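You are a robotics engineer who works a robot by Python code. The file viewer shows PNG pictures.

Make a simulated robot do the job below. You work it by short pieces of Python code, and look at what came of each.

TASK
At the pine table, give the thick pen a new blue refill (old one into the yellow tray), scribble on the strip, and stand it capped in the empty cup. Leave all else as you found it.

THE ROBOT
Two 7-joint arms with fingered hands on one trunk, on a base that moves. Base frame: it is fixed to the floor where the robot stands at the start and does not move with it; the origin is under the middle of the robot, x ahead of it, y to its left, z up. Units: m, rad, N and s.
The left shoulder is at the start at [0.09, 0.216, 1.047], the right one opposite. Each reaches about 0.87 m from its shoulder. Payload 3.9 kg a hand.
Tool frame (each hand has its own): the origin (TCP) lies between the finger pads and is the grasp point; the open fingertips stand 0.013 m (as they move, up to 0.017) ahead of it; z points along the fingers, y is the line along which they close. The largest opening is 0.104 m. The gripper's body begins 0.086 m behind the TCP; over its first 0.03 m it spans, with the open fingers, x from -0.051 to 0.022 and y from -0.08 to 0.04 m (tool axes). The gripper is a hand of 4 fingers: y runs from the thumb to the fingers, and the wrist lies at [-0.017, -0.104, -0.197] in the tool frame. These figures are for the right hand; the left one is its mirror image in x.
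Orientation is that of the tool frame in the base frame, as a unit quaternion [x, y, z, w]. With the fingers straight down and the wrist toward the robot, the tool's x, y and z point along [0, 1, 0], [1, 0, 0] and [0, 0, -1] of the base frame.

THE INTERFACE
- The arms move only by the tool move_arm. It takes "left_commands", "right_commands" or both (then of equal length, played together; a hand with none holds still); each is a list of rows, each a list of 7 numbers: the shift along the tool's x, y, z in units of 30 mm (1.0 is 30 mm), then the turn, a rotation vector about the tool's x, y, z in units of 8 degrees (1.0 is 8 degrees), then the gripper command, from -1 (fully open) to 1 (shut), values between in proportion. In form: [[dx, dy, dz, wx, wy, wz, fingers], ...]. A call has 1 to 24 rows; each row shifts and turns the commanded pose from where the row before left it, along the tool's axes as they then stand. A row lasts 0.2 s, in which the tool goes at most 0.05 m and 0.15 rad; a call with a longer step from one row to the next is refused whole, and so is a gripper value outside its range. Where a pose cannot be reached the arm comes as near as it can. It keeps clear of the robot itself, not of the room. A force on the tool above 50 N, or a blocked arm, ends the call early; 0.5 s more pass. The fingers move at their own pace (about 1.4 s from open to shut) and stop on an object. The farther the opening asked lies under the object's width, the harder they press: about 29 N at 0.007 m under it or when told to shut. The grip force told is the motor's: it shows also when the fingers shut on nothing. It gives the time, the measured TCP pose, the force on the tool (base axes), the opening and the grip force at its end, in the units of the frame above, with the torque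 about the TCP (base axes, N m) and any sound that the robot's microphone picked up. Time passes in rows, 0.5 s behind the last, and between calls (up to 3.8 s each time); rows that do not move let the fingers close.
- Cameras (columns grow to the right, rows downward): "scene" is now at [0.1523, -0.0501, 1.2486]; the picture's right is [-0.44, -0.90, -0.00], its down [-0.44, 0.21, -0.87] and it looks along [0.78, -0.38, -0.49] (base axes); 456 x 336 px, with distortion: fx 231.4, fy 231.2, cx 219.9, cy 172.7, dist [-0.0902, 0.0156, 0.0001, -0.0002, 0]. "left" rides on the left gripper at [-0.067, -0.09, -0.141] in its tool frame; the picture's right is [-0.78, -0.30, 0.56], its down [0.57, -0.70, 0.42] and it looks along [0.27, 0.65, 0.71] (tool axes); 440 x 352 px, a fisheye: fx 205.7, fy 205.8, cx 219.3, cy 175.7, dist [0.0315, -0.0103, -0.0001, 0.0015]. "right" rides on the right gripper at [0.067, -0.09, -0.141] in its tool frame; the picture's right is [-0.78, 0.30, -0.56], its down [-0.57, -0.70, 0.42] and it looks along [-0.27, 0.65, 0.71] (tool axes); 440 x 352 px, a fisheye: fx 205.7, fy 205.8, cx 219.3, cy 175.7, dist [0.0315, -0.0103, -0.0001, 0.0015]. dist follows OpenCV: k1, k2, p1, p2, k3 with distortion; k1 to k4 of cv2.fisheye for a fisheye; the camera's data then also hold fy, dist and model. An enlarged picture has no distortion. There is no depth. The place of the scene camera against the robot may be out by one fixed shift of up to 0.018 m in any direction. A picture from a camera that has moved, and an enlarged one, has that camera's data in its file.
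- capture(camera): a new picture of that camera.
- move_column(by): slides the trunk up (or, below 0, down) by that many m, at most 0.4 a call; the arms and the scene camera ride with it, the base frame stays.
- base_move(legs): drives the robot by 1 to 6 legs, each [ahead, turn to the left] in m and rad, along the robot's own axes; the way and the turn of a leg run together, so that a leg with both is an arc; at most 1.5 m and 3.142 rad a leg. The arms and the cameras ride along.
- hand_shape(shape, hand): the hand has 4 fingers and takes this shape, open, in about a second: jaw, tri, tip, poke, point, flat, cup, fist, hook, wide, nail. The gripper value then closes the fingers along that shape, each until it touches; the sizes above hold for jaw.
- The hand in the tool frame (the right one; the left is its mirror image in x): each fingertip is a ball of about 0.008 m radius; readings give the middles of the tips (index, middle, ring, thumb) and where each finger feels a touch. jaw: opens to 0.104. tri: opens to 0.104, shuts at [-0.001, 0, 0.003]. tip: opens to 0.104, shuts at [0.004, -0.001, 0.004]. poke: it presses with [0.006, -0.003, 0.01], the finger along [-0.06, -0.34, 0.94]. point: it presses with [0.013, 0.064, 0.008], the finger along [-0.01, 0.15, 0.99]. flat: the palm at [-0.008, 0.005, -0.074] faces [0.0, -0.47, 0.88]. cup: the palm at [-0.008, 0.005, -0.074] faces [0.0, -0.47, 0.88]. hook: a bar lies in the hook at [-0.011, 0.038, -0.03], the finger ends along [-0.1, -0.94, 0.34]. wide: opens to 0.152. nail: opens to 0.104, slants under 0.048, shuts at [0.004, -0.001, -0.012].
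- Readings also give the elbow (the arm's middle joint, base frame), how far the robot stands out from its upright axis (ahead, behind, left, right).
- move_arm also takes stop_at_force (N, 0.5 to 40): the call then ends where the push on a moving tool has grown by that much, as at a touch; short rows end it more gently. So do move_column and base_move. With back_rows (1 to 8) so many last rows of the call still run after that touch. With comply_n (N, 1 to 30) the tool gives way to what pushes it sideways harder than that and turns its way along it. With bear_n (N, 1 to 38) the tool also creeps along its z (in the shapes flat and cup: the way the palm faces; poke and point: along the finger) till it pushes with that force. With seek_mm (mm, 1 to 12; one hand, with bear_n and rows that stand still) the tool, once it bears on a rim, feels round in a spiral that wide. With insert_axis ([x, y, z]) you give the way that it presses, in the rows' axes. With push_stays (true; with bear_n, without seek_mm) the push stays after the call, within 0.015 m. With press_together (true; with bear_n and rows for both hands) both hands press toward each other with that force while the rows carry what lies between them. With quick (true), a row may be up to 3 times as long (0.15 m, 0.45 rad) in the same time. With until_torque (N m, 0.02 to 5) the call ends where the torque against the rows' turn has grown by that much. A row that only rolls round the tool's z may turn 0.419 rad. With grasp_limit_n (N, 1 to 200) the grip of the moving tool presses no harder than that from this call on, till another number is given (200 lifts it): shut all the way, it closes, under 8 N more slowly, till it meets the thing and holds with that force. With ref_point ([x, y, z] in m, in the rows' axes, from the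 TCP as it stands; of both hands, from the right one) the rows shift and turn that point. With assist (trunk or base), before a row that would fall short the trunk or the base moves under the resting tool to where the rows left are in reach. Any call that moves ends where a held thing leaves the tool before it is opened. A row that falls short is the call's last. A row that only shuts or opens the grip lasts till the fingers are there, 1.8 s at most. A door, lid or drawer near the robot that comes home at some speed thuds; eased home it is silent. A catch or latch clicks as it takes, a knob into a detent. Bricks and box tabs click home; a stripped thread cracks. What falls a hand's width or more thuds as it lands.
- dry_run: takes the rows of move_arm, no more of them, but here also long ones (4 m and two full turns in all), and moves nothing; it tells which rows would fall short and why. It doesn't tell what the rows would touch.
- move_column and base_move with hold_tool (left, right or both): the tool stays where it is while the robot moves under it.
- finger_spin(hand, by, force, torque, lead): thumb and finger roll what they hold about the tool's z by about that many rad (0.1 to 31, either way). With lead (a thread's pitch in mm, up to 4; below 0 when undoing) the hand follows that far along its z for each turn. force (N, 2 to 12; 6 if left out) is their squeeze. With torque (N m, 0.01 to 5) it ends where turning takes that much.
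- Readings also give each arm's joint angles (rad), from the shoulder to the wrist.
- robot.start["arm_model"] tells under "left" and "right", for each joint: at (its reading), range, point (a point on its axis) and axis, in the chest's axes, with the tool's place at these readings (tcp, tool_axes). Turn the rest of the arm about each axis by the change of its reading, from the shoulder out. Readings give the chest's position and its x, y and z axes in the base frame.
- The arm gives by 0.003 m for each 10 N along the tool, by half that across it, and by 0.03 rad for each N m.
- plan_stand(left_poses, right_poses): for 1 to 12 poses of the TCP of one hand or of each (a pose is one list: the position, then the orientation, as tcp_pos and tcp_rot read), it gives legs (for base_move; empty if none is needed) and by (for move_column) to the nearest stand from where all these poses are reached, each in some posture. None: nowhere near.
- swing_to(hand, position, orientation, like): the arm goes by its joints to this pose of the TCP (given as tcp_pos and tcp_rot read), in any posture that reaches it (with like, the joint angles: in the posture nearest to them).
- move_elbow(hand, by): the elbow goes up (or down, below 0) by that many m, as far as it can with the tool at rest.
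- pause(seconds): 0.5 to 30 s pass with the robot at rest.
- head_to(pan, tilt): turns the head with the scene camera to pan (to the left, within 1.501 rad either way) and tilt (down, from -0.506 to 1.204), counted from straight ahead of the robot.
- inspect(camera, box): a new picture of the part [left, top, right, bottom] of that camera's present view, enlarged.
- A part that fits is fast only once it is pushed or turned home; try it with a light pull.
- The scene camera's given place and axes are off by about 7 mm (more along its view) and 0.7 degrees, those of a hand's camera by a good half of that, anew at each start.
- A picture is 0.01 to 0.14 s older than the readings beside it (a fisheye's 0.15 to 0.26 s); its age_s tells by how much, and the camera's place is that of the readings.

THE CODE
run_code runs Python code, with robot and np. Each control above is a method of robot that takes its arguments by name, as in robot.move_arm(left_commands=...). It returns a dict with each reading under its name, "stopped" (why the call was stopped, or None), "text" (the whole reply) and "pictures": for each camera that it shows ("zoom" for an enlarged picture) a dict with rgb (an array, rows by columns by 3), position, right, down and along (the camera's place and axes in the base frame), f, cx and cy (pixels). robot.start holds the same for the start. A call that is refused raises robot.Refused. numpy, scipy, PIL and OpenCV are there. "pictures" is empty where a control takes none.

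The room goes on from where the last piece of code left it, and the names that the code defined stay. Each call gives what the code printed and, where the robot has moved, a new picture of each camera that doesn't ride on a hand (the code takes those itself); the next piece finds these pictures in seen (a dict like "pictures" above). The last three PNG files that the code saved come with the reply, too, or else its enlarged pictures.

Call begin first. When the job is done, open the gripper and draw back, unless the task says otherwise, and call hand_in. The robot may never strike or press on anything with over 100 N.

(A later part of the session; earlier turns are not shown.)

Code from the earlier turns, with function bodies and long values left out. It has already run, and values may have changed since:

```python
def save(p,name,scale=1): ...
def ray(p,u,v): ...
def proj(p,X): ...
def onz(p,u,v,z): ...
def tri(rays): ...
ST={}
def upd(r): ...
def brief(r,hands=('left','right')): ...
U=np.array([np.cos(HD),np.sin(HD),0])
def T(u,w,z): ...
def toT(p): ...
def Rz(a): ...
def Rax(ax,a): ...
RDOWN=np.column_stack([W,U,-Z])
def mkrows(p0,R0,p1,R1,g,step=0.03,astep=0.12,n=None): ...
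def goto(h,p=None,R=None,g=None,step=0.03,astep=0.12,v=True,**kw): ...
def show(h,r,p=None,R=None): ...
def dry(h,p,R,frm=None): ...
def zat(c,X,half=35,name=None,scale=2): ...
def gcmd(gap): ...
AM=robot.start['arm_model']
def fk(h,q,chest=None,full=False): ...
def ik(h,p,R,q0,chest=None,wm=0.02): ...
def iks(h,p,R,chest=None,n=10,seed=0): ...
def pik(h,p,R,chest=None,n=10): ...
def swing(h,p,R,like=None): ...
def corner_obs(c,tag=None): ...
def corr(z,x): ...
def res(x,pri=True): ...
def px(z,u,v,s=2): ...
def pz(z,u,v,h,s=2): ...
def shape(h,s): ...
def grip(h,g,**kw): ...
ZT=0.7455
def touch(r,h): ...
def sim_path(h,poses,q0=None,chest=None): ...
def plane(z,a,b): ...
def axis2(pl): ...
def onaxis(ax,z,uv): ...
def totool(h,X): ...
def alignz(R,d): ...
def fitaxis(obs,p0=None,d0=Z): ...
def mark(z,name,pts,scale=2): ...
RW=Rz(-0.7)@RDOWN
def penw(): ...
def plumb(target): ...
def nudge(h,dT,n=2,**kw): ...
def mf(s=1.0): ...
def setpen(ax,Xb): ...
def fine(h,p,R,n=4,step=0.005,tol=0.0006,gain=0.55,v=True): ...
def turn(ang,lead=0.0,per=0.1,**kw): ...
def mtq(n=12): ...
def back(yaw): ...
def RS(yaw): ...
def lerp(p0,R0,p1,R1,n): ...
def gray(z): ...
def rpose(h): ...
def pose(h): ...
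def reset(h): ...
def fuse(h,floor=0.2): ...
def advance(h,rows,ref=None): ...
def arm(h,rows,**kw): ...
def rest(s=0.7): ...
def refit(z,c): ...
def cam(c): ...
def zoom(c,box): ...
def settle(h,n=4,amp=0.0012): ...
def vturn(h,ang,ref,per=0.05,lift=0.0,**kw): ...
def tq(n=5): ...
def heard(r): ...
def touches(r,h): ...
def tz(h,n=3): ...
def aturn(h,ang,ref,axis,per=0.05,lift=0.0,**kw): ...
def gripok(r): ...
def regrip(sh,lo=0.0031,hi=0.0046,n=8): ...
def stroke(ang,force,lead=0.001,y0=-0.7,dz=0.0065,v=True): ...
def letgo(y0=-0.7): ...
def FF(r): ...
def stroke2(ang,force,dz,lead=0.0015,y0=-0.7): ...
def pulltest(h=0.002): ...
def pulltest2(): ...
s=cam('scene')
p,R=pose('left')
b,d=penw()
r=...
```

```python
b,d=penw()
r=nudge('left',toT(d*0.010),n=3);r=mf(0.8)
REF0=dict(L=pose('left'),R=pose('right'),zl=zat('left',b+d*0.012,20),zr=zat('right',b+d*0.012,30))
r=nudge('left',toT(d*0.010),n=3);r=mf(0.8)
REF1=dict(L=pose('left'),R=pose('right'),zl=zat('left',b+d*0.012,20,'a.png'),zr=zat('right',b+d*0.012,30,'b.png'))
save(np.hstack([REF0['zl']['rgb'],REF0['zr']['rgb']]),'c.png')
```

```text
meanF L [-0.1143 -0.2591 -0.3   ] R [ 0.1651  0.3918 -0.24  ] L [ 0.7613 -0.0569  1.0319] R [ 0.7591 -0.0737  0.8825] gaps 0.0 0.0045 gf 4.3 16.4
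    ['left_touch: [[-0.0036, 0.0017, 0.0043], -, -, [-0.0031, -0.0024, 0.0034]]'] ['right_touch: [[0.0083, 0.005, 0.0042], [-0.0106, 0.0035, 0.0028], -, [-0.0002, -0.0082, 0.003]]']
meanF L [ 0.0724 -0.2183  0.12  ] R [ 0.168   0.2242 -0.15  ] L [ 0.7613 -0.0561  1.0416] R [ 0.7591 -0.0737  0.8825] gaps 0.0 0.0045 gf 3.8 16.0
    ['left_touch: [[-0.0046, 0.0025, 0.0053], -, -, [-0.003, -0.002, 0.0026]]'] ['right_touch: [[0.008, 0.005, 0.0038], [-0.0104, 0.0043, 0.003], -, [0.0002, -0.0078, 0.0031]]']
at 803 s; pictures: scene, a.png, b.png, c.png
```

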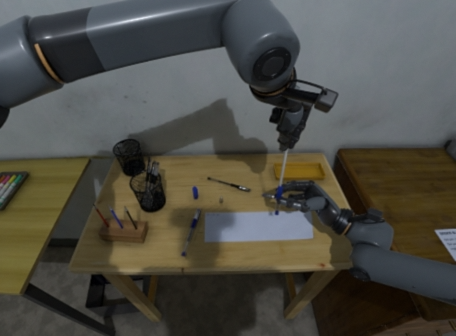

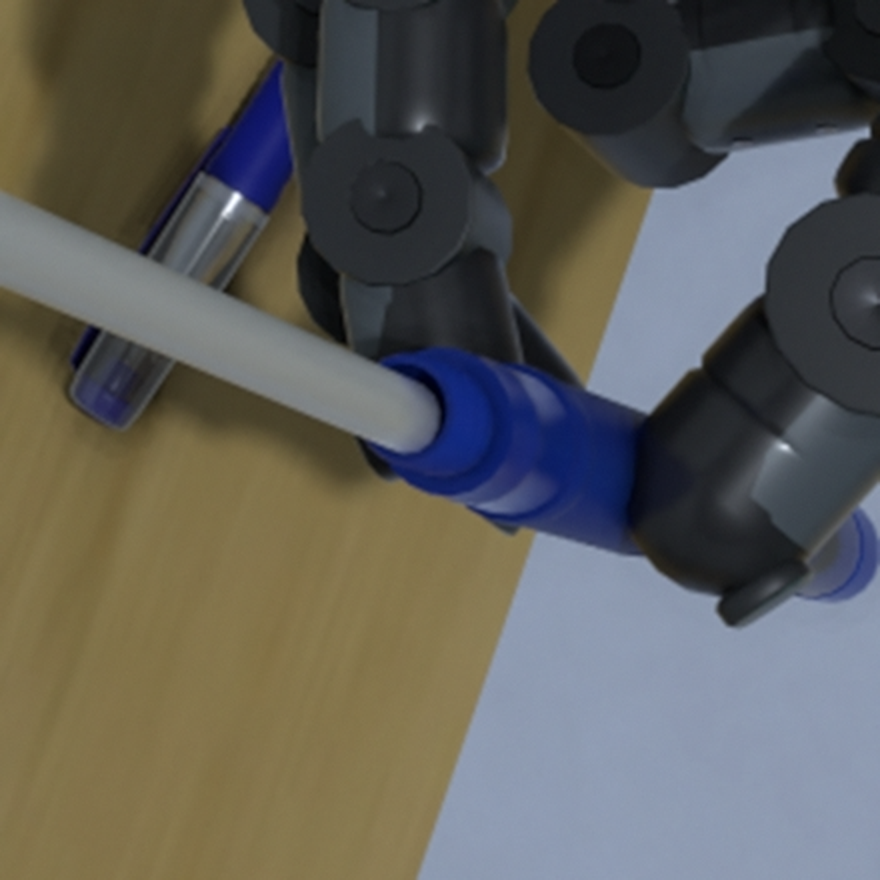

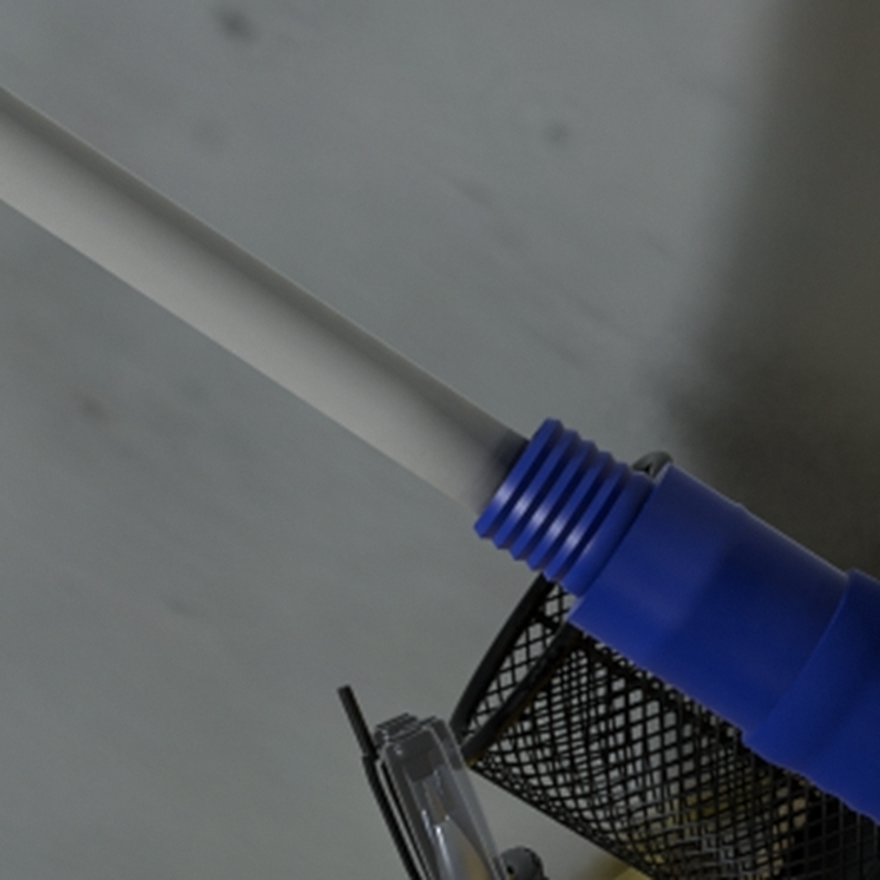

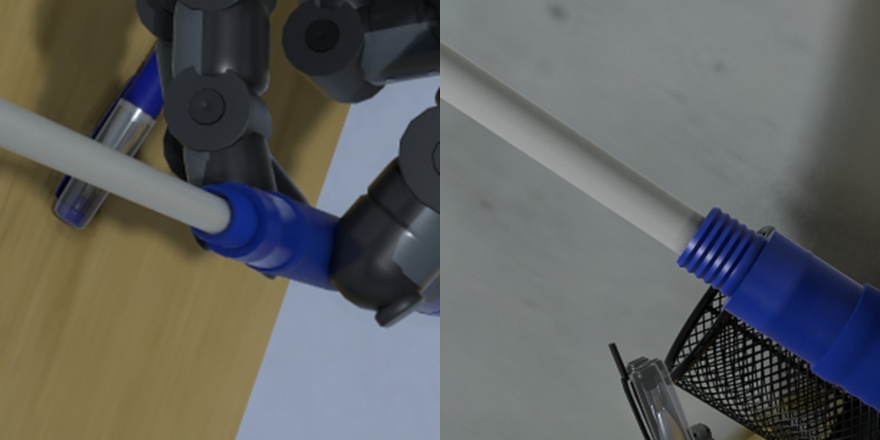

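```python
b,d=penw()
r=nudge('left',toT(d*0.006),n=2);r=mf(0.8)
REF2=dict(L=pose('left'),R=pose('right'),zl=zat('left',b+d*0.012,20,'a.png'),zr=zat('right',b+d*0.012,30,'b.png'))
```

```text
meanF L [0.1233 0.0093 0.12  ] R [ 0.2501  0.1355 -0.2   ] L [ 0.7614 -0.0558  1.0475] R [ 0.7591 -0.0737  0.8825] gaps 0.0 0.006 gf 4.1 15.5
    ['left_touch: [[-0.0038, 0.0019, 0.0045], -, -, [-0.0031, -0.002, 0.0046]]'] ['right_touch: [[0.0081, 0.0042, 0.0031], [-0.0113, 0.004, 0.0034], -, [-0.0002, -0.0078, 0.0028]]']
at 804 s; pictures: scene, a.png, b.png
```

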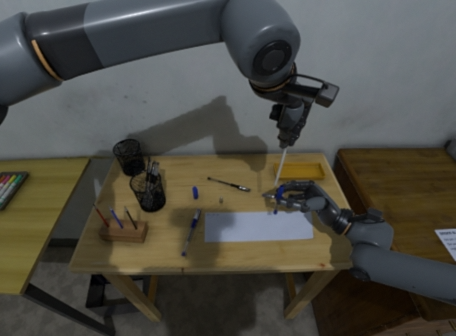

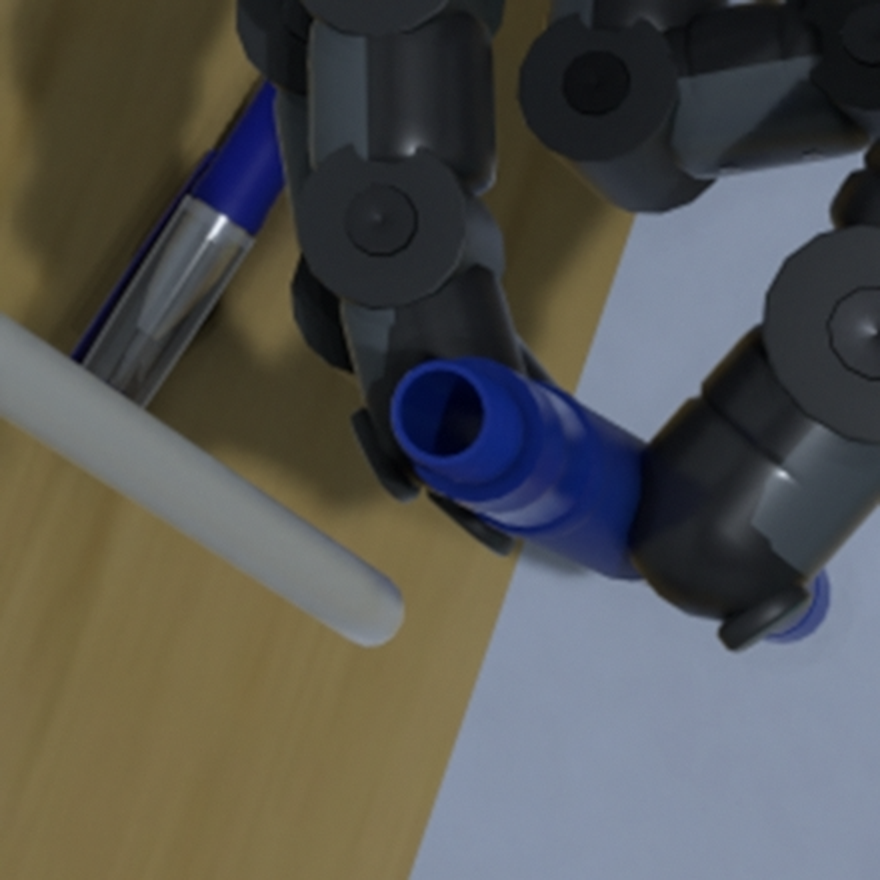

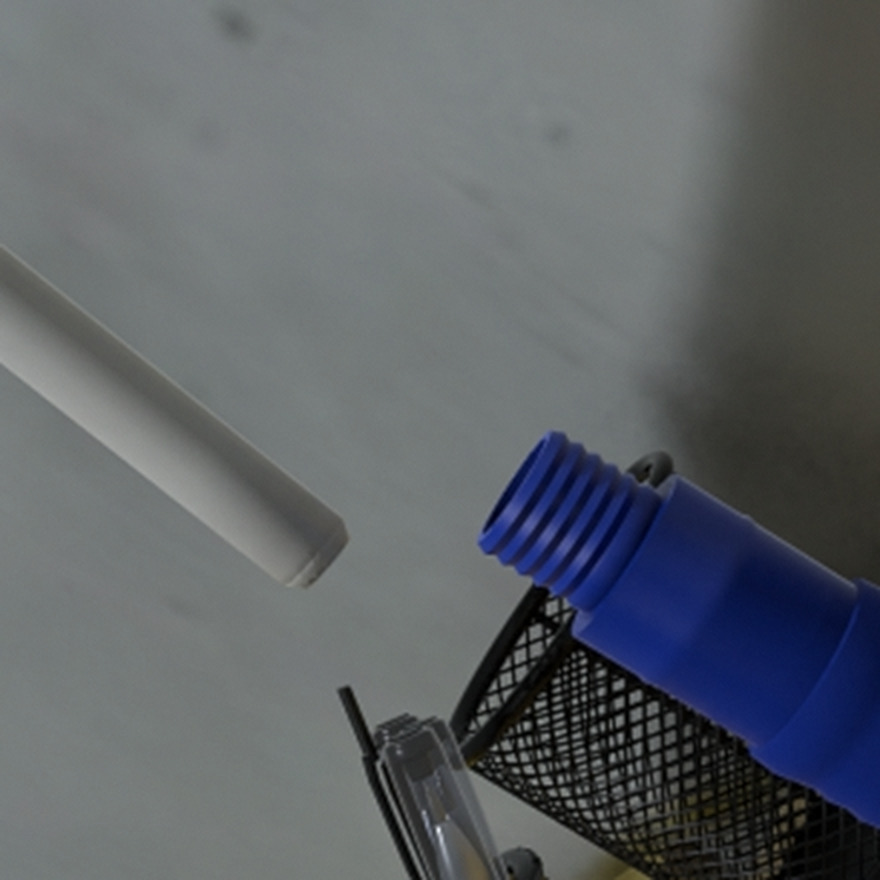

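```python
X,e=tri([px(REF2['zl'],372,612),px(REF2['zr'],322,560)]);print('tail',toT(X),e,totool('left',X))
Xb,e=tri([px(REF2['zl'],443,411),px(REF2['zr'],516,487)]);print('bore',toT(Xb),e,totool('right',Xb))
TAIL=totool('left',X);BORE=totool('right',Xb)
print(ST['left_joint angles'],ST['right_joint angles'],ST['chest'] if 'chest' in ST else [k for k in ST])
print(np.array(AM['left']['range']))
print('RW',RW,'RDOWN',RDOWN)
```

```text
tail [ 0.7528 -0.0502  0.9279] [0.0009545754795929698, 0.0009545754795928554] [-0.0012 -0.0102  0.1196]
bore [ 0.7553 -0.067   0.9218] [0.0009357817094886876, 0.0009357817094888416] [ 0.0393 -0.0027  0.0078]
[1.749, 0.74, -1.257, 1.62, -1.649, 1.124, -2.505] [0.323, 1.342, -1.072, 2.009, 0.848, 0.593, 1.686] ['stopped', 'time', 'left_tcp_pos', 'left_tcp_rot', 'left_contact_force', 'left_torque', 'left_finger_gap', 'left_grip_force', 'left_shape', 'left_fingertips', 'left_joint angles', 'left_elbow', 'right_tcp_pos', 'right_tcp_rot', 'right_contact_force', 'right_torque', 'right_finger_gap', 'right_grip_force', 'right_shape', 'right_fingertips', 'right_joint angles', 'right_elbow', 'trunk travel left (down, up)', 'robot x, y, heading', 'stands out', 'chest position', 'chest axes', 'head pan, tilt', 'arm_model', 'right hand out of reach, approached as far as the arm can', "right joints allow a turn about the tool's z of", "left joints allow a turn about the tool's z of", 'left_mean force', 'right_mean force', 'right_touch', 'stopped in row 7 (right hand)', 'left_touch', 'stopped in row 2 (right hand)', 'heard', 'stopped in row 14 (left hand)', 'fingers rolled', 'strokes', 'stopped in row 2 (left hand)', 'left hand out of reach, approached as far as the arm can', 'stopped in row 11 (left hand)', 'stopped in row 1 (left hand)']
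[[-1.1519  2.9671]
 [-0.4014  2.5656]
 [-2.5656  2.5656]
 [ 0.0349  2.5133]
 [-2.8623  2.8623]
 [-2.0071  2.0071]
 [-3.002   3.002 ]]
RW [[ 0.8521  0.5234  0.    ]
 [ 0.5234 -0.8521  0.    ]
 [ 0.      0.     -1.    ]] RDOWN [[ 0.3146  0.9492 -0.    ]
 [ 0.9492 -0.3146 -0.    ]
 [ 0.      0.     -1.    ]]
at 804 s; pictures: none, as the robot has not moved
```

```python
def RT(yaw,tilt): return Rz(yaw)@Rax(U,-tilt)@RDOWN
print(toT(RT(0,1.0)[:,2]))
print(ST['chest position'],ST['stands out'],ST['trunk travel left (down, up)'])
for yaw in (0,0.2):
  for tilt in (0.8,1.05):
    print(yaw,tilt);pik('left',T(0.96,-0.145,0.77),RT(yaw,tilt),n=5)
pr,Rr=pose('right');print(toT(Rr[:,0]),toT(Rr[:,1]),toT(Rr[:,2]))
dry('right',T(0.66,-0.22,0.90),Rr)
```

```text
[ 0.     -0.8415 -0.5403]
[0.2671, -0.019, 1.1194] [0.56, 0.239, 0.352, 0.563] [-0.573, 0.367]
0 0.8
    [ 1.09  0.03 -1.28  0.74  0.67 -0.31  1.58] margin 0.43 elbow [0.59 0.22 0.99]
    [ 1.15 -0.01 -1.25  0.35 -1.23  0.25 -2.83] margin 0.17 elbow [0.6 0.2 1. ]
0 1.05
    [ 1.01  0.01 -1.16  0.69  0.92 -0.09  1.32] margin 0.41 elbow [0.58 0.22 0.97]
    [ 1.39 -0.09 -2.    0.27 -2.53 -0.26 -0.5 ] margin 0.24 elbow [0.6  0.17 1.04]
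0.2 0.8
    [ 1.36  0.05 -1.61  0.53 -2.06  0.26 -1.42] margin 0.45 elbow [0.62 0.21 1.05]
    [ 1.   -0.01 -1.17  0.76  0.18 -0.46  1.99] margin 0.39 elbow [0.58 0.22 0.97]
0.2 1.05
    [ 1.08  0.05 -1.19  0.5  -1.92  0.03 -1.96] margin 0.45 elbow [0.59 0.23 0.99]
    [ 0.81 -0.13 -0.8   0.65 -0.18 -0.18  1.99] margin 0.27 elbow [0.54 0.2  0.93]
[-0.0271 -0.028   0.9992] [0.9996 0.0043 0.0272] [-0.005   0.9996  0.0279]
every row is in reach
right fingertips at the last pose, as now bent (base frame): [[0.567, -0.415, 0.909], [0.568, -0.416, 0.89], [0.534, -0.476, 0.868], [0.545, -0.409, 0.899]]
at 804 s; pictures: scene
```

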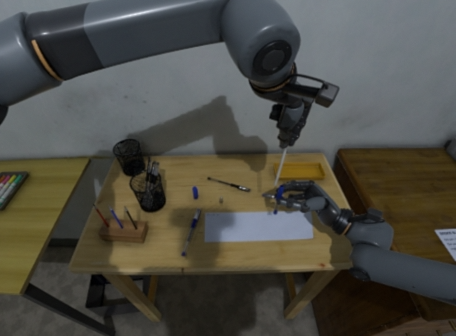

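```python
RINS=pose('right');LINS=pose('left');QINS={h:list(ST[h+'_joint angles']) for h in('left','right')}
nudge('left',(0,0,0.012),n=2)
pr,Rr=pose('right')
r=goto('right',T(0.68,-0.21,0.885),Rr,step=0.015);print(toT(np.array(r['right_elbow'])))
mf(0.6)
p0,R0=pose('left')
p1,R1=T(0.90,-0.10,0.93),RT(0.0,0.4)
p2,R2=T(0.955,-0.15,0.86),RT(0.12,0.8)
p3,R3=T(0.955,-0.145,0.77),RT(0.12,0.9)
```

```text
right T=[ 0.68  -0.21   0.885] F=[ 0.4746  0.1573 -0.3   ] tq=[ 0.0285  0.0094 -0.02  ] gap=0.0057 gf=16.1 err=[0. 0. 0.]mm 0.000rad stopped: None
    ["right joints allow a turn about the tool's z of: [0.873, -1.745]", 'right_touch: [[0.0082, 0.0053, 0.0038], [-0.0104, 0.0046, 0.0033], -, [0.0001, -0.0085, 0.0034]]']
[ 0.3548 -0.448   1.1299]
meanF L [0.0862 0.471  0.38  ] R [-0.0384 -0.2339 -0.22  ] L [ 0.7613 -0.0559  1.0595] R [ 0.6801 -0.2101  0.885 ] gaps 0.0 0.0057 gf 3.7 15.5
    ['left_touch: [[-0.0044, 0.001, 0.0041], -, -, [-0.0029, -0.0023, 0.004]]'] ['right_touch: [[0.0078, 0.0051, 0.0039], [-0.0106, 0.0043, 0.0034], -, [0.0003, -0.0083, 0.0032]]']
at 809 s; pictures: scene
```

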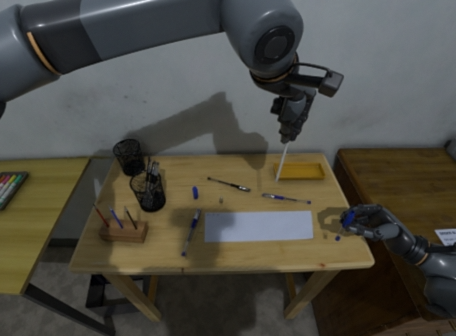

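```python
p0,R0=pose('left')
p1,R1=T(0.88,-0.10,0.96),RT(-0.1,0.35)
q=sim_path('left',lerp(p0,R0,p1,R1,3)+lerp(p1,R1,p2,R2,3)+lerp(p2,R2,p3,R3,2))
dry('left',p1,R1)
r=goto('left',p1,R1,step=0.015,astep=0.06);print(r['left_joint angles']);mf(0.7)
save(cam('left'),'a.png',2)
zs=zat('scene',T(0.93,-0.17,0.8),50,'b.png')
```

```text
[ 1.82  0.7  -1.43  1.51 -1.62  0.97 -2.31] e 0.000 m 0.70
   [ 1.78  0.61 -1.48  1.38 -1.68  0.9  -2.1 ] e 0.000 m 0.90
   [ 1.74  0.5  -1.52  1.22 -1.73  0.84 -1.9 ] e 0.000 m 0.91
   [ 1.66  0.44 -1.55  1.13 -1.79  0.68 -1.77] e 0.000 m 0.84
   [ 1.59  0.36 -1.57  1.   -1.85  0.52 -1.64] e 0.000 m 0.76
   [ 1.5   0.23 -1.58  0.8  -1.89  0.35 -1.54] e 0.000 m 0.64
   [ 1.39  0.18 -1.57  0.7  -1.93  0.24 -1.57] e 0.000 m 0.58
   [ 1.22  0.09 -1.48  0.52 -1.6   0.1  -2.07] e 0.001 m 0.48
every row is in reach
left fingertips at the last pose, as now bent (base frame): [[0.806, -0.382, 0.957], [0.813, -0.344, 1.006], [0.819, -0.324, 1.007], [0.797, -0.37, 0.957]]
left T=[ 0.88 -0.1   0.96] F=[-0.5993  0.8549 -0.2   ] tq=[ 0.0222  0.0284 -0.01  ] gap=0.0 gf=4.2 err=[-0. -0. -0.]mm 0.000rad stopped: None
    ["left joints allow a turn about the tool's z of: [0.524, -1.222]", 'left_touch: [[-0.0042, 0.0019, 0.004], -, -, [-0.004, -0.0016, 0.0039]]']
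[1.623, 0.494, -1.347, 1.227, -1.871, 0.942, -1.929]
meanF L [-0.0157  0.0791  0.15  ] R [ 0.1833 -0.0446 -0.01  ] L [ 0.8799 -0.0997  0.9601] R [ 0.6801 -0.2101  0.885 ] gaps 0.0 0.0059 gf 3.7 16.1
    ['left_touch: [[-0.0052, 0.0019, 0.0036], -, -, [-0.0028, -0.0017, 0.0043]]'] ['right_touch: [[0.0083, 0.0044, 0.0035], [-0.0113, 0.0046, 0.0028], -, [0.0, -0.0068, 0.0023]]']
at 812 s; pictures: scene, a.png, b.png
```

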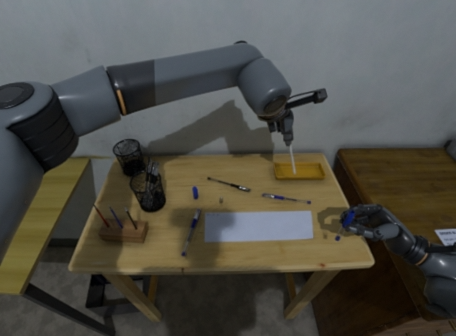

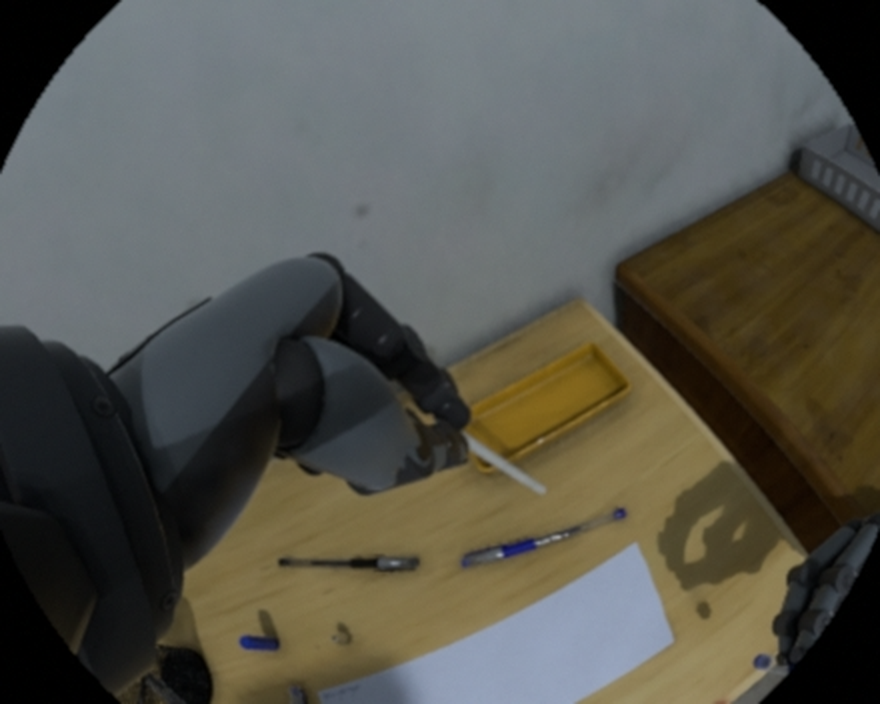

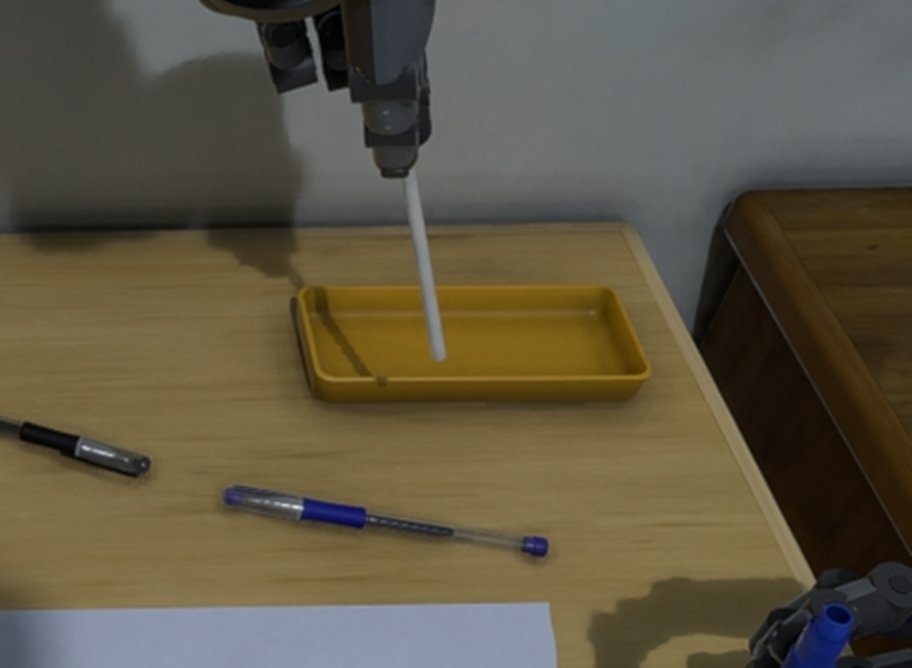

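```python
pl=cam('left')
for uv in [(592,344),(632,385),(480,471)]: print(pz(pl,*uv,ZT+0.019))
for uv in [(303,288),(611,288),(651,374),(318,380)]: print(pz(zs,*uv,ZT+0.019))
X,e=tri([px(pl,545,491),px(zs,440,360)]);print(toT(X),e,totool('left',X))
p2,R2=T(0.966,-0.155,0.865),RT(0.08,0.8)
print('tail',toT(p2+R2@TAIL))
dry('left',p2,R2)
r=goto('left',p2,R2,step=0.012,astep=0.05);print(r['left_joint angles']);mf(0.7)
zl=zat('left',T(0.96,-0.2,0.77),80,'a.png')
zs=zat('scene',T(0.95,-0.18,0.8),50,'b.png')
```

```text
[ 0.9992 -0.2772  0.7645]
[ 0.9357 -0.2803  0.7645]
[ 0.9386 -0.1111  0.7645]
[ 1.0019 -0.1162  0.7645]
[ 0.9988 -0.2811  0.7645]
[ 0.9346 -0.281   0.7645]
[ 0.9333 -0.112   0.7645]
[ 0.8694 -0.1417  0.8432] [0.00032677583613930543, 0.00032677583613910697] [-0.     -0.0063  0.1245]
tail [ 0.9628 -0.2422  0.7826]
every row is in reach
left fingertips at the last pose, as now bent (base frame): [[0.872, -0.46, 0.866], [0.876, -0.406, 0.893], [0.878, -0.387, 0.885], [0.861, -0.451, 0.862]]
left T=[ 0.966 -0.155  0.865] F=[ 0.3168  0.3157 -0.8   ] tq=[ 0.0126 -0.038  -0.02  ] gap=0.0 gf=3.5 err=[-0.  0.  0.]mm 0.000rad stopped: None
    ["left joints allow a turn about the tool's z of: [0.175, -0.698]", 'left_touch: [[-0.0035, 0.0009, 0.0049], -, -, [-0.003, -0.0018, 0.0053]]']
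[1.353, 0.182, -1.283, 0.689, -1.888, 0.419, -1.911]
meanF L [ 0.3604 -0.0702 -0.32  ] R [ 0.3442 -0.2757  0.29  ] L [ 0.9659 -0.1548  0.8649] R [ 0.6801 -0.2101  0.885 ] gaps 0.0 0.0064 gf 3.8 16.3
    ['left_touch: [[-0.0038, 0.0006, 0.0037], -, -, [-0.0027, -0.002, 0.0038]]'] ['right_touch: [[0.0087, 0.005, 0.0035], [-0.0113, 0.0045, 0.003], -, [-0.0004, -0.0083, 0.0034]]']
at 816 s; pictures: scene, a.png, b.png
```

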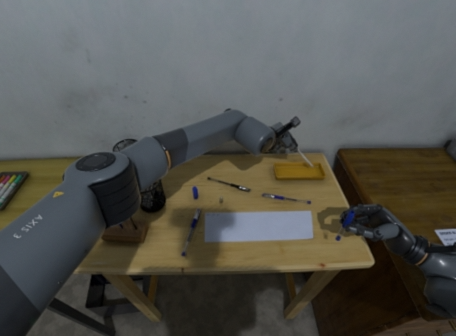

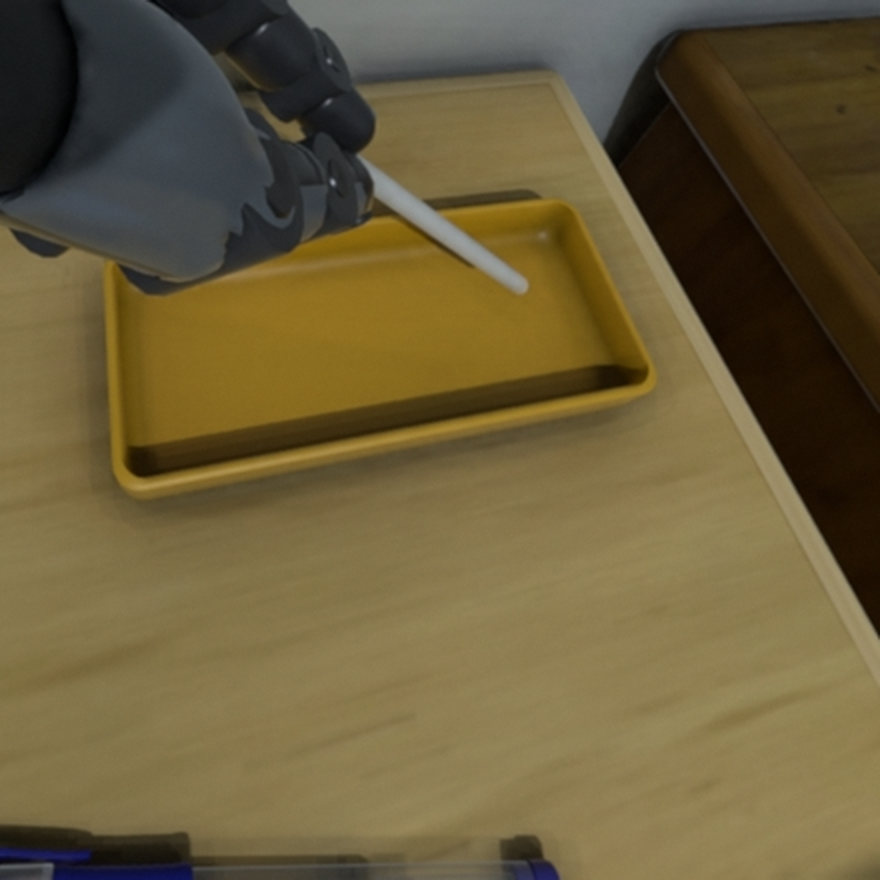

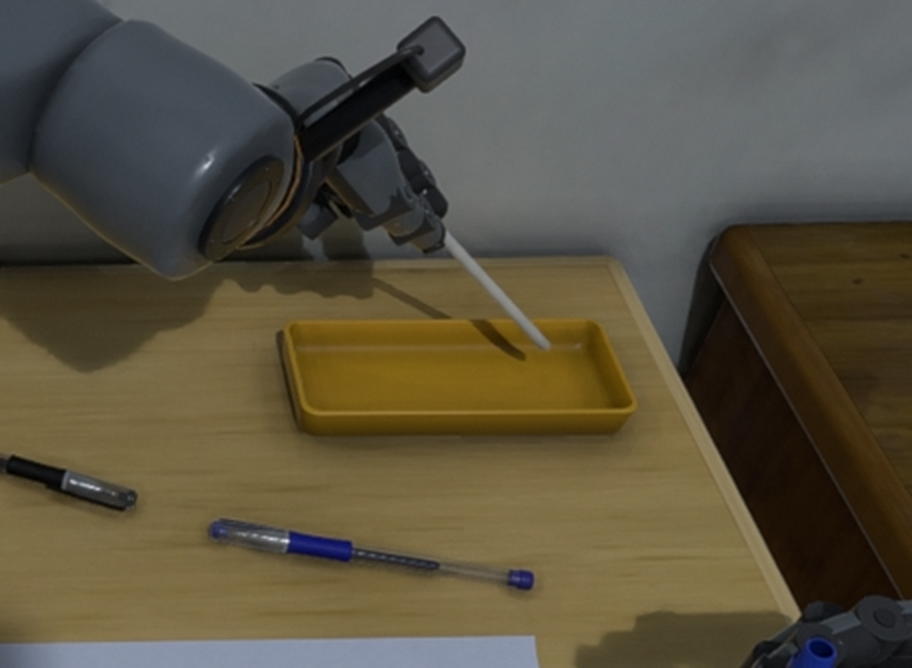

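```python
X,e=tri([px(zl,521,286),px(zs,545,345)]);print(toT(X),e,totool('left',X))
R2=RT(0.08,0.85)
goto('left',T(0.968,-0.168,0.845),R2,step=0.008)
for th in (0.95,1.08):
    p=T(0.968,-0.262+0.122*np.sin(th),0.752+0.122*np.cos(th))
    r=goto('left',p,R2,step=0.004,stop_at_force=3);print(r['left_joint angles'])
    if r['stopped']: break
mf(0.7)
zl=zat('left',T(0.96,-0.2,0.77),80,'a.png')
zs=zat('scene',T(0.95,-0.18,0.8),50,'b.png')
```

```text
[ 0.9639 -0.2386  0.7814] [0.00022810837736911315, 0.00022810837736897508] [ 0.0018 -0.0087  0.1181]
left T=[ 0.968 -0.168  0.845] F=[-0.2837  0.5381 -0.2   ] tq=[ 0.0126 -0.038  -0.01  ] gap=0.0 gf=4.7 err=[-0.  0.  0.]mm 0.000rad stopped: None
    ["left joints allow a turn about the tool's z of: [0.0, -0.524]", 'left_touch: [[-0.0044, 0.0006, 0.0041], -, -, [-0.003, -0.0024, 0.0036]]']
left T=[ 0.968  -0.1628  0.823 ] F=[0.1595 0.7903 0.4   ] tq=[ 0.019   0.0063 -0.04  ] gap=0.0 gf=4.9 err=[-0.  0.  0.]mm 0.000rad stopped: None
    ["left joints allow a turn about the tool's z of: [0.0, -0.524]", 'left_touch: [[-0.0033, 0.0007, 0.0043], -, -, [-0.0036, -0.0022, 0.0033]]']
[1.248, 0.058, -1.208, 0.497, -1.745, 0.291, -2.194]
left T=[ 0.968  -0.1544  0.8095] F=[-0.2522  0.4432 -0.9   ] tq=[-0.0221  0.0032  0.01  ] gap=0.0 gf=4.3 err=[-0.  0.  0.]mm 0.000rad stopped: None
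    ["left joints allow a turn about the tool's z of: [0.0, -0.524]", 'left_touch: [[-0.0038, 0.0009, 0.0039], -, -, [-0.0033, -0.0021, 0.0037]]']
[1.211, 0.054, -1.189, 0.482, -1.707, 0.271, -2.276]
meanF L [-0.0732 -0.2876  0.    ] R [0.0006 0.3162 0.26  ] L [ 0.968  -0.1543  0.8095] R [ 0.6801 -0.2101  0.885 ] gaps 0.0 0.0064 gf 4.1 16.2
    ['left_touch: [[-0.0044, 0.0013, 0.0041], -, -, [-0.0035, -0.002, 0.0041]]'] ['right_touch: [[0.0086, 0.0046, 0.0044], [-0.0108, 0.0046, 0.0029], -, [-0.0002, -0.0091, 0.0029]]']
at 821 s; pictures: scene, a.png, b.png
```

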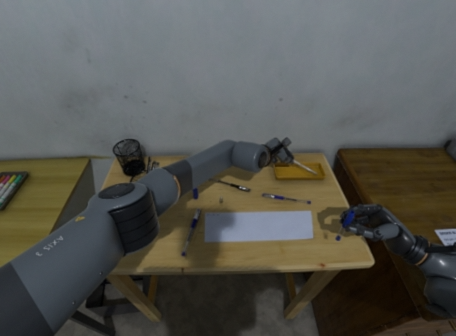

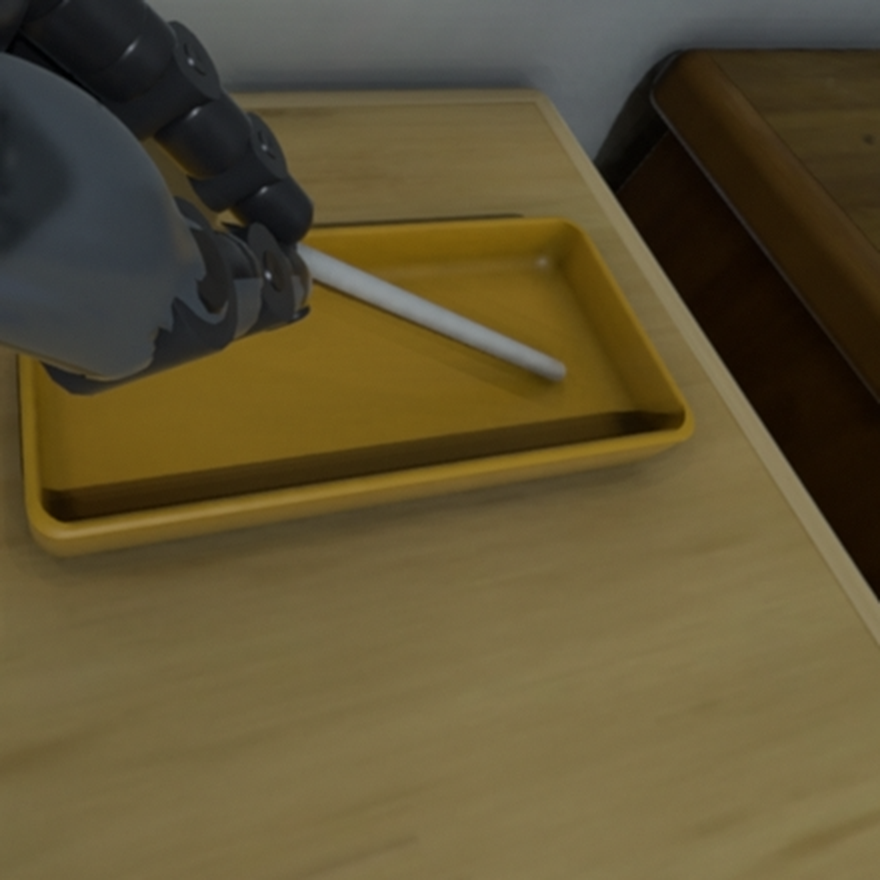

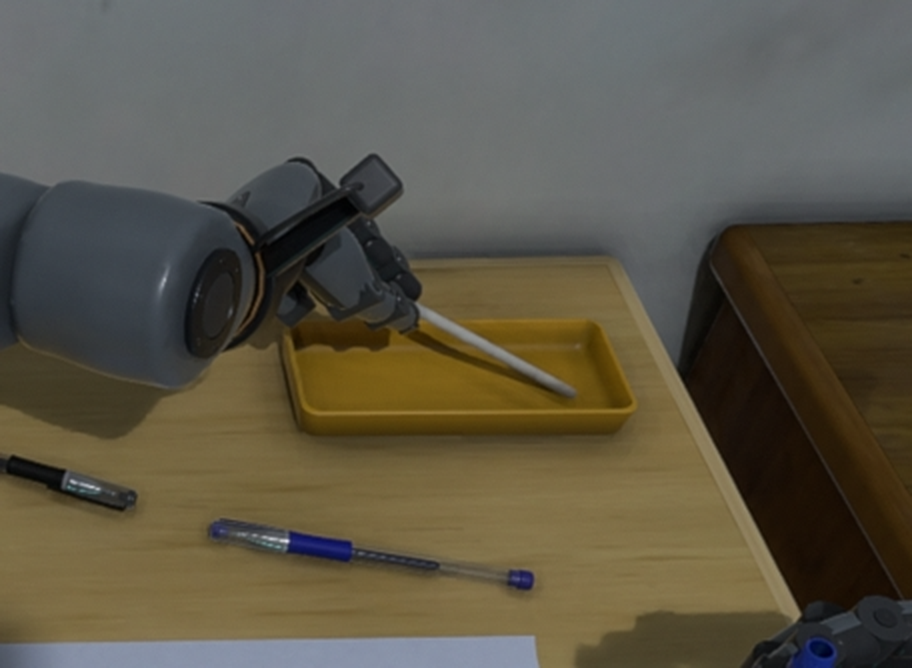

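```python
p=T(0.968,-0.146,0.777)
dry('left',p,R2)
r=goto('left',T(0.968,-0.149,0.792),R2,step=0.004,stop_at_force=3);print(r['left_joint angles'])
if not r['stopped']: r=goto('left',p,R2,step=0.004,stop_at_force=3);print(r['left_joint angles'])
mf(0.7)
zl=zat('left',T(0.96,-0.2,0.77),80,'a.png')
zs=zat('scene',T(0.95,-0.18,0.8),50,'b.png')
```

```text
every row is in reach
left fingertips at the last pose, as now bent (base frame): [[0.877, -0.453, 0.778], [0.882, -0.397, 0.803], [0.883, -0.378, 0.794], [0.865, -0.444, 0.774]]
left T=[ 0.968 -0.149  0.792] F=[ 0.6004 -0.2224 -0.2   ] tq=[-0.0126  0.0063 -0.02  ] gap=0.0 gf=4.0 err=[-0.  0.  0.]mm 0.000rad stopped: None
    ["left joints allow a turn about the tool's z of: [0.0, 0.0]", 'left_touch: [[-0.0046, 0.0011, 0.0053], -, -, [-0.0022, -0.0021, 0.0037]]']
[1.166, 0.023, -1.14, 0.429, -1.639, 0.246, -2.428]
left T=[ 0.968 -0.146  0.777] F=[-0.0944  0.2848 -0.9   ] tq=[ 0.0094 -0.0285  0.01  ] gap=0.0 gf=3.8 err=[-0. -0. -0.]mm 0.000rad stopped: None
    ["left joints allow a turn about the tool's z of: [0.0, 0.0]", 'left_touch: [[-0.0049, 0.0011, 0.0036], -, -, [-0.0022, -0.0016, 0.0028]]']
[1.126, -0.026, -1.063, 0.356, -1.55, 0.227, -2.625]
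meanF L [ 0.063  -0.1266  0.37  ] R [ 0.4243  0.3092 -0.13  ] L [ 0.968  -0.146   0.7769] R [ 0.6801 -0.2101  0.885 ] gaps 0.0 0.0063 gf 3.9 16.0
    ['left_touch: [[-0.0054, 0.0011, 0.0038], -, -, [-0.0029, -0.0024, 0.003]]'] ['right_touch: [[0.0074, 0.0047, 0.0049], [-0.0112, 0.0045, 0.0031], -, [0.0002, -0.0064, 0.0025]]']
at 824 s; pictures: scene, a.png, b.png
```

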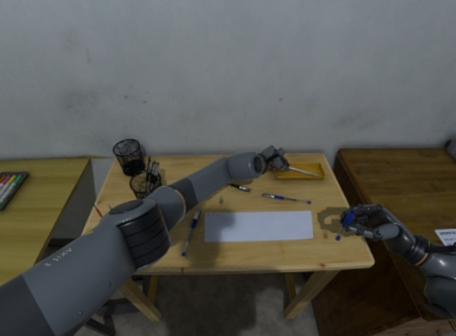

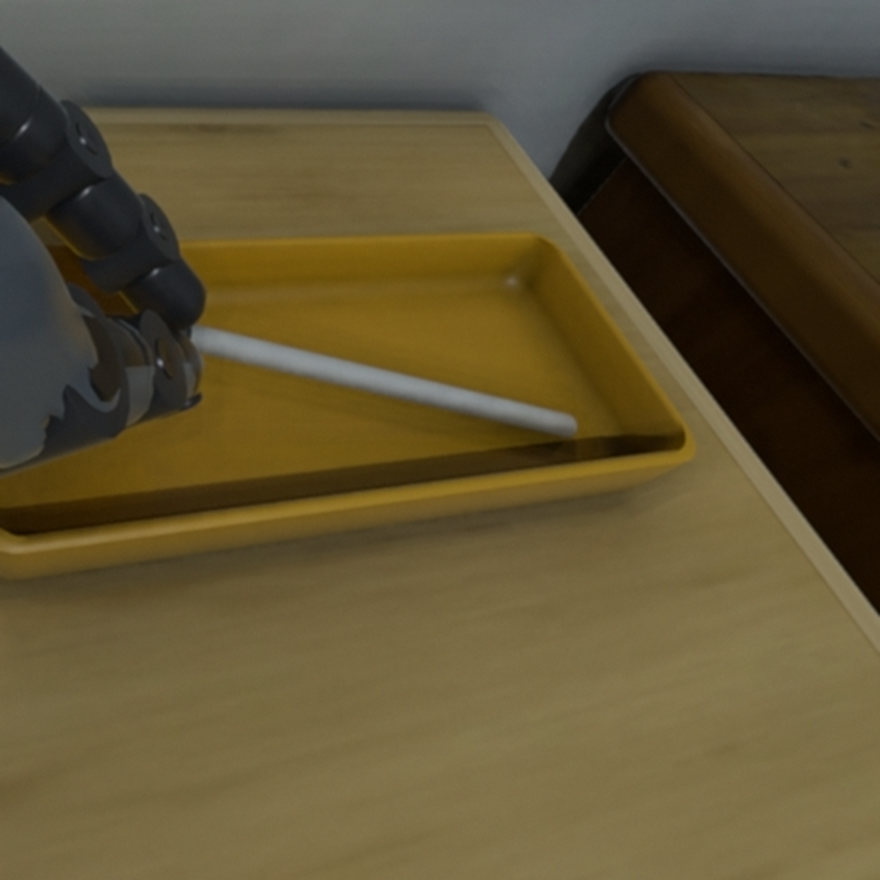

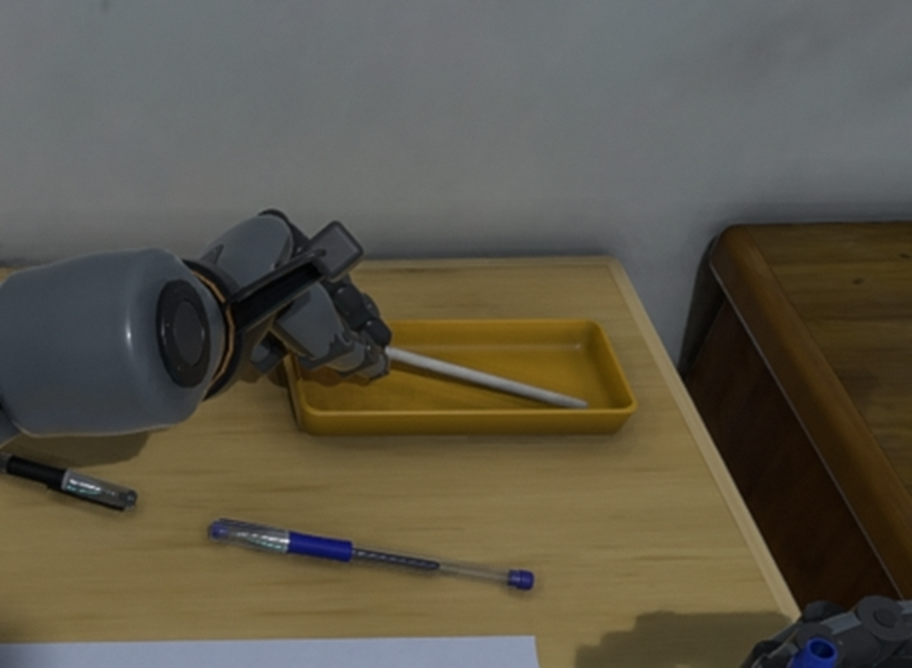

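```python
r=goto('left',T(0.968,-0.146,0.771),R2,step=0.003,stop_at_force=2.5)
r=arm('left',[[0,0,0,0,0,0,gcmd(g)] for g in (0.004,0.007,0.010,0.014,0.018)]);heard(r);r=rest(0.8);heard(r)
r=goto('left',T(0.966,-0.145,0.82),R2,step=0.01)
r=goto('left',T(0.90,-0.08,0.90),RT(0,0.5),step=0.02,astep=0.08);rest(0.6);print(r['left_joint angles'])
zl=zat('left',T(0.96,-0.2,0.76),50,'a.png')
```

```text
left T=[ 0.968 -0.146  0.771] F=[ 0.2213 -0.032   0.1   ] tq=[-0.0095 -0.0031 -0.05  ] gap=0.0 gf=3.8 err=[0. 0. 0.]mm 0.000rad stopped: None
    ["left joints allow a turn about the tool's z of: [0.0, 0.0]", 'left_touch: [[-0.0051, 0.0013, 0.0036], -, -, [-0.0034, -0.0021, 0.0029]]']
left T=[ 0.966 -0.145  0.82 ] F=[0.3802 0.4421 0.8   ] tq=[-0.0063  0.019  -0.03  ] gap=0.0136 gf=0.0 err=[-0. -0.  0.]mm 0.000rad stopped: None
    ["left joints allow a turn about the tool's z of: [0.0, -0.698]"]
left T=[ 0.9  -0.08  0.9 ] F=[ 0.6965  0.4415 -0.6   ] tq=[0.0222 0.0284 0.02  ] gap=0.0137 gf=0.0 err=[ 0. -0. -0.]mm 0.000rad stopped: None
    ["left joints allow a turn about the tool's z of: [0.349, -1.396]"]
[1.559, 0.539, -1.487, 1.253, -1.939, 0.705, -1.709]
at 842 s; pictures: scene, a.png
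```

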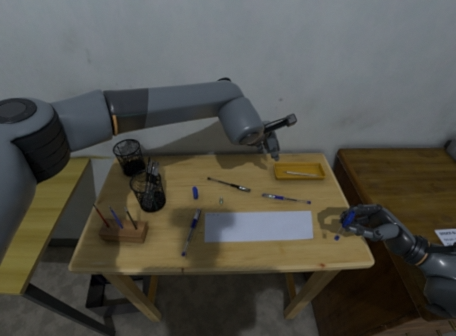

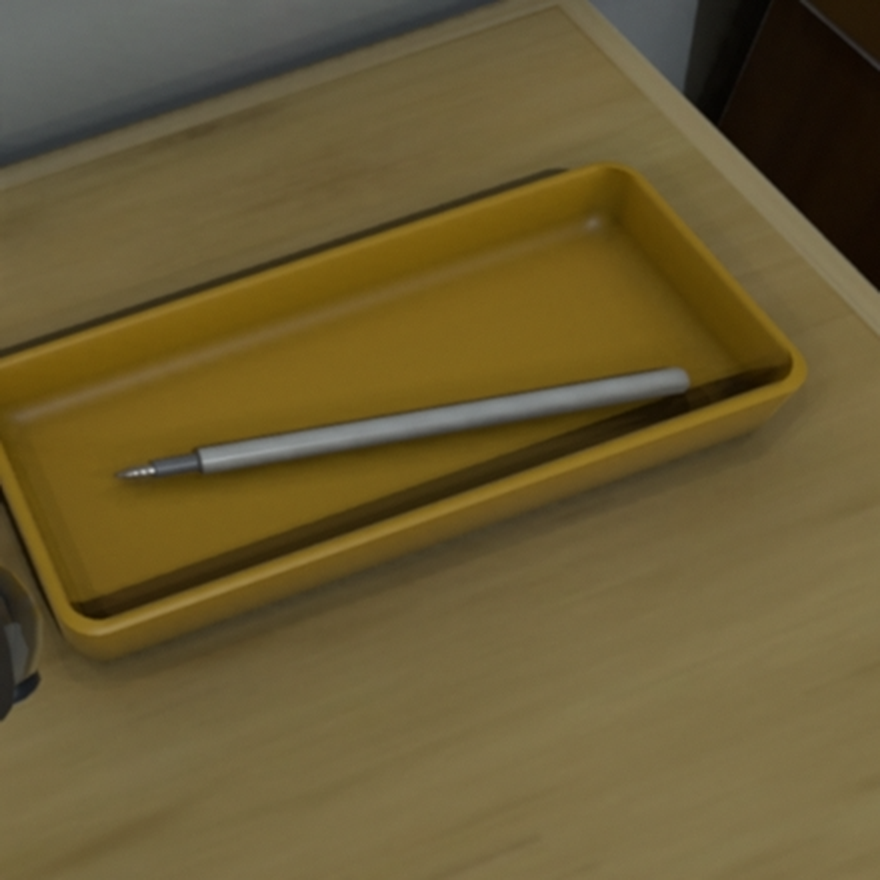

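```python
zs1=zat('scene',T(0.75,0.33,0.82),45,'a.png')
p=T(0.74,0.20,0.96)
dry('left',p,RDOWN)
r=goto('left',T(0.80,0.05,0.96),RDOWN,step=0.03,astep=0.1)
r=goto('left',T(0.72,0.24,0.93),RDOWN,step=0.03,astep=0.1);rest(0.7);print(r['left_joint angles'])
zl1=zat('left',T(0.75,0.33,0.82),80,'b.png')
save(cam('left'),'c.png',2)
```

```text
every row is in reach
left fingertips at the last pose, as now bent (base frame): [[0.778, -0.056, 0.954], [0.765, -0.032, 1.005], [0.768, -0.013, 1.013], [0.749, -0.038, 0.956]]
left T=[0.8  0.05 0.96] F=[-0.1275 -0.569   0.2   ] tq=[ 0.0159  0.0474 -0.01  ] gap=0.0137 gf=0.2 err=[ 0. -0. -0.]mm 0.000rad stopped: None
    ["left joints allow a turn about the tool's z of: [0.873, -5.585]"]
left T=[0.72 0.24 0.93] F=[ 0.5695  0.1887 -0.3   ] tq=[-0.0095 -0.0031  0.01  ] gap=0.0137 gf=0.1 err=[ 0. -0.  0.]mm 0.000rad stopped: None
    ["left joints allow a turn about the tool's z of: [0.524, -5.411]"]
[1.74, 1.609, -1.679, 2.314, -1.965, 1.03, -1.909]
at 846 s; pictures: scene, a.png, b.png, c.png
```

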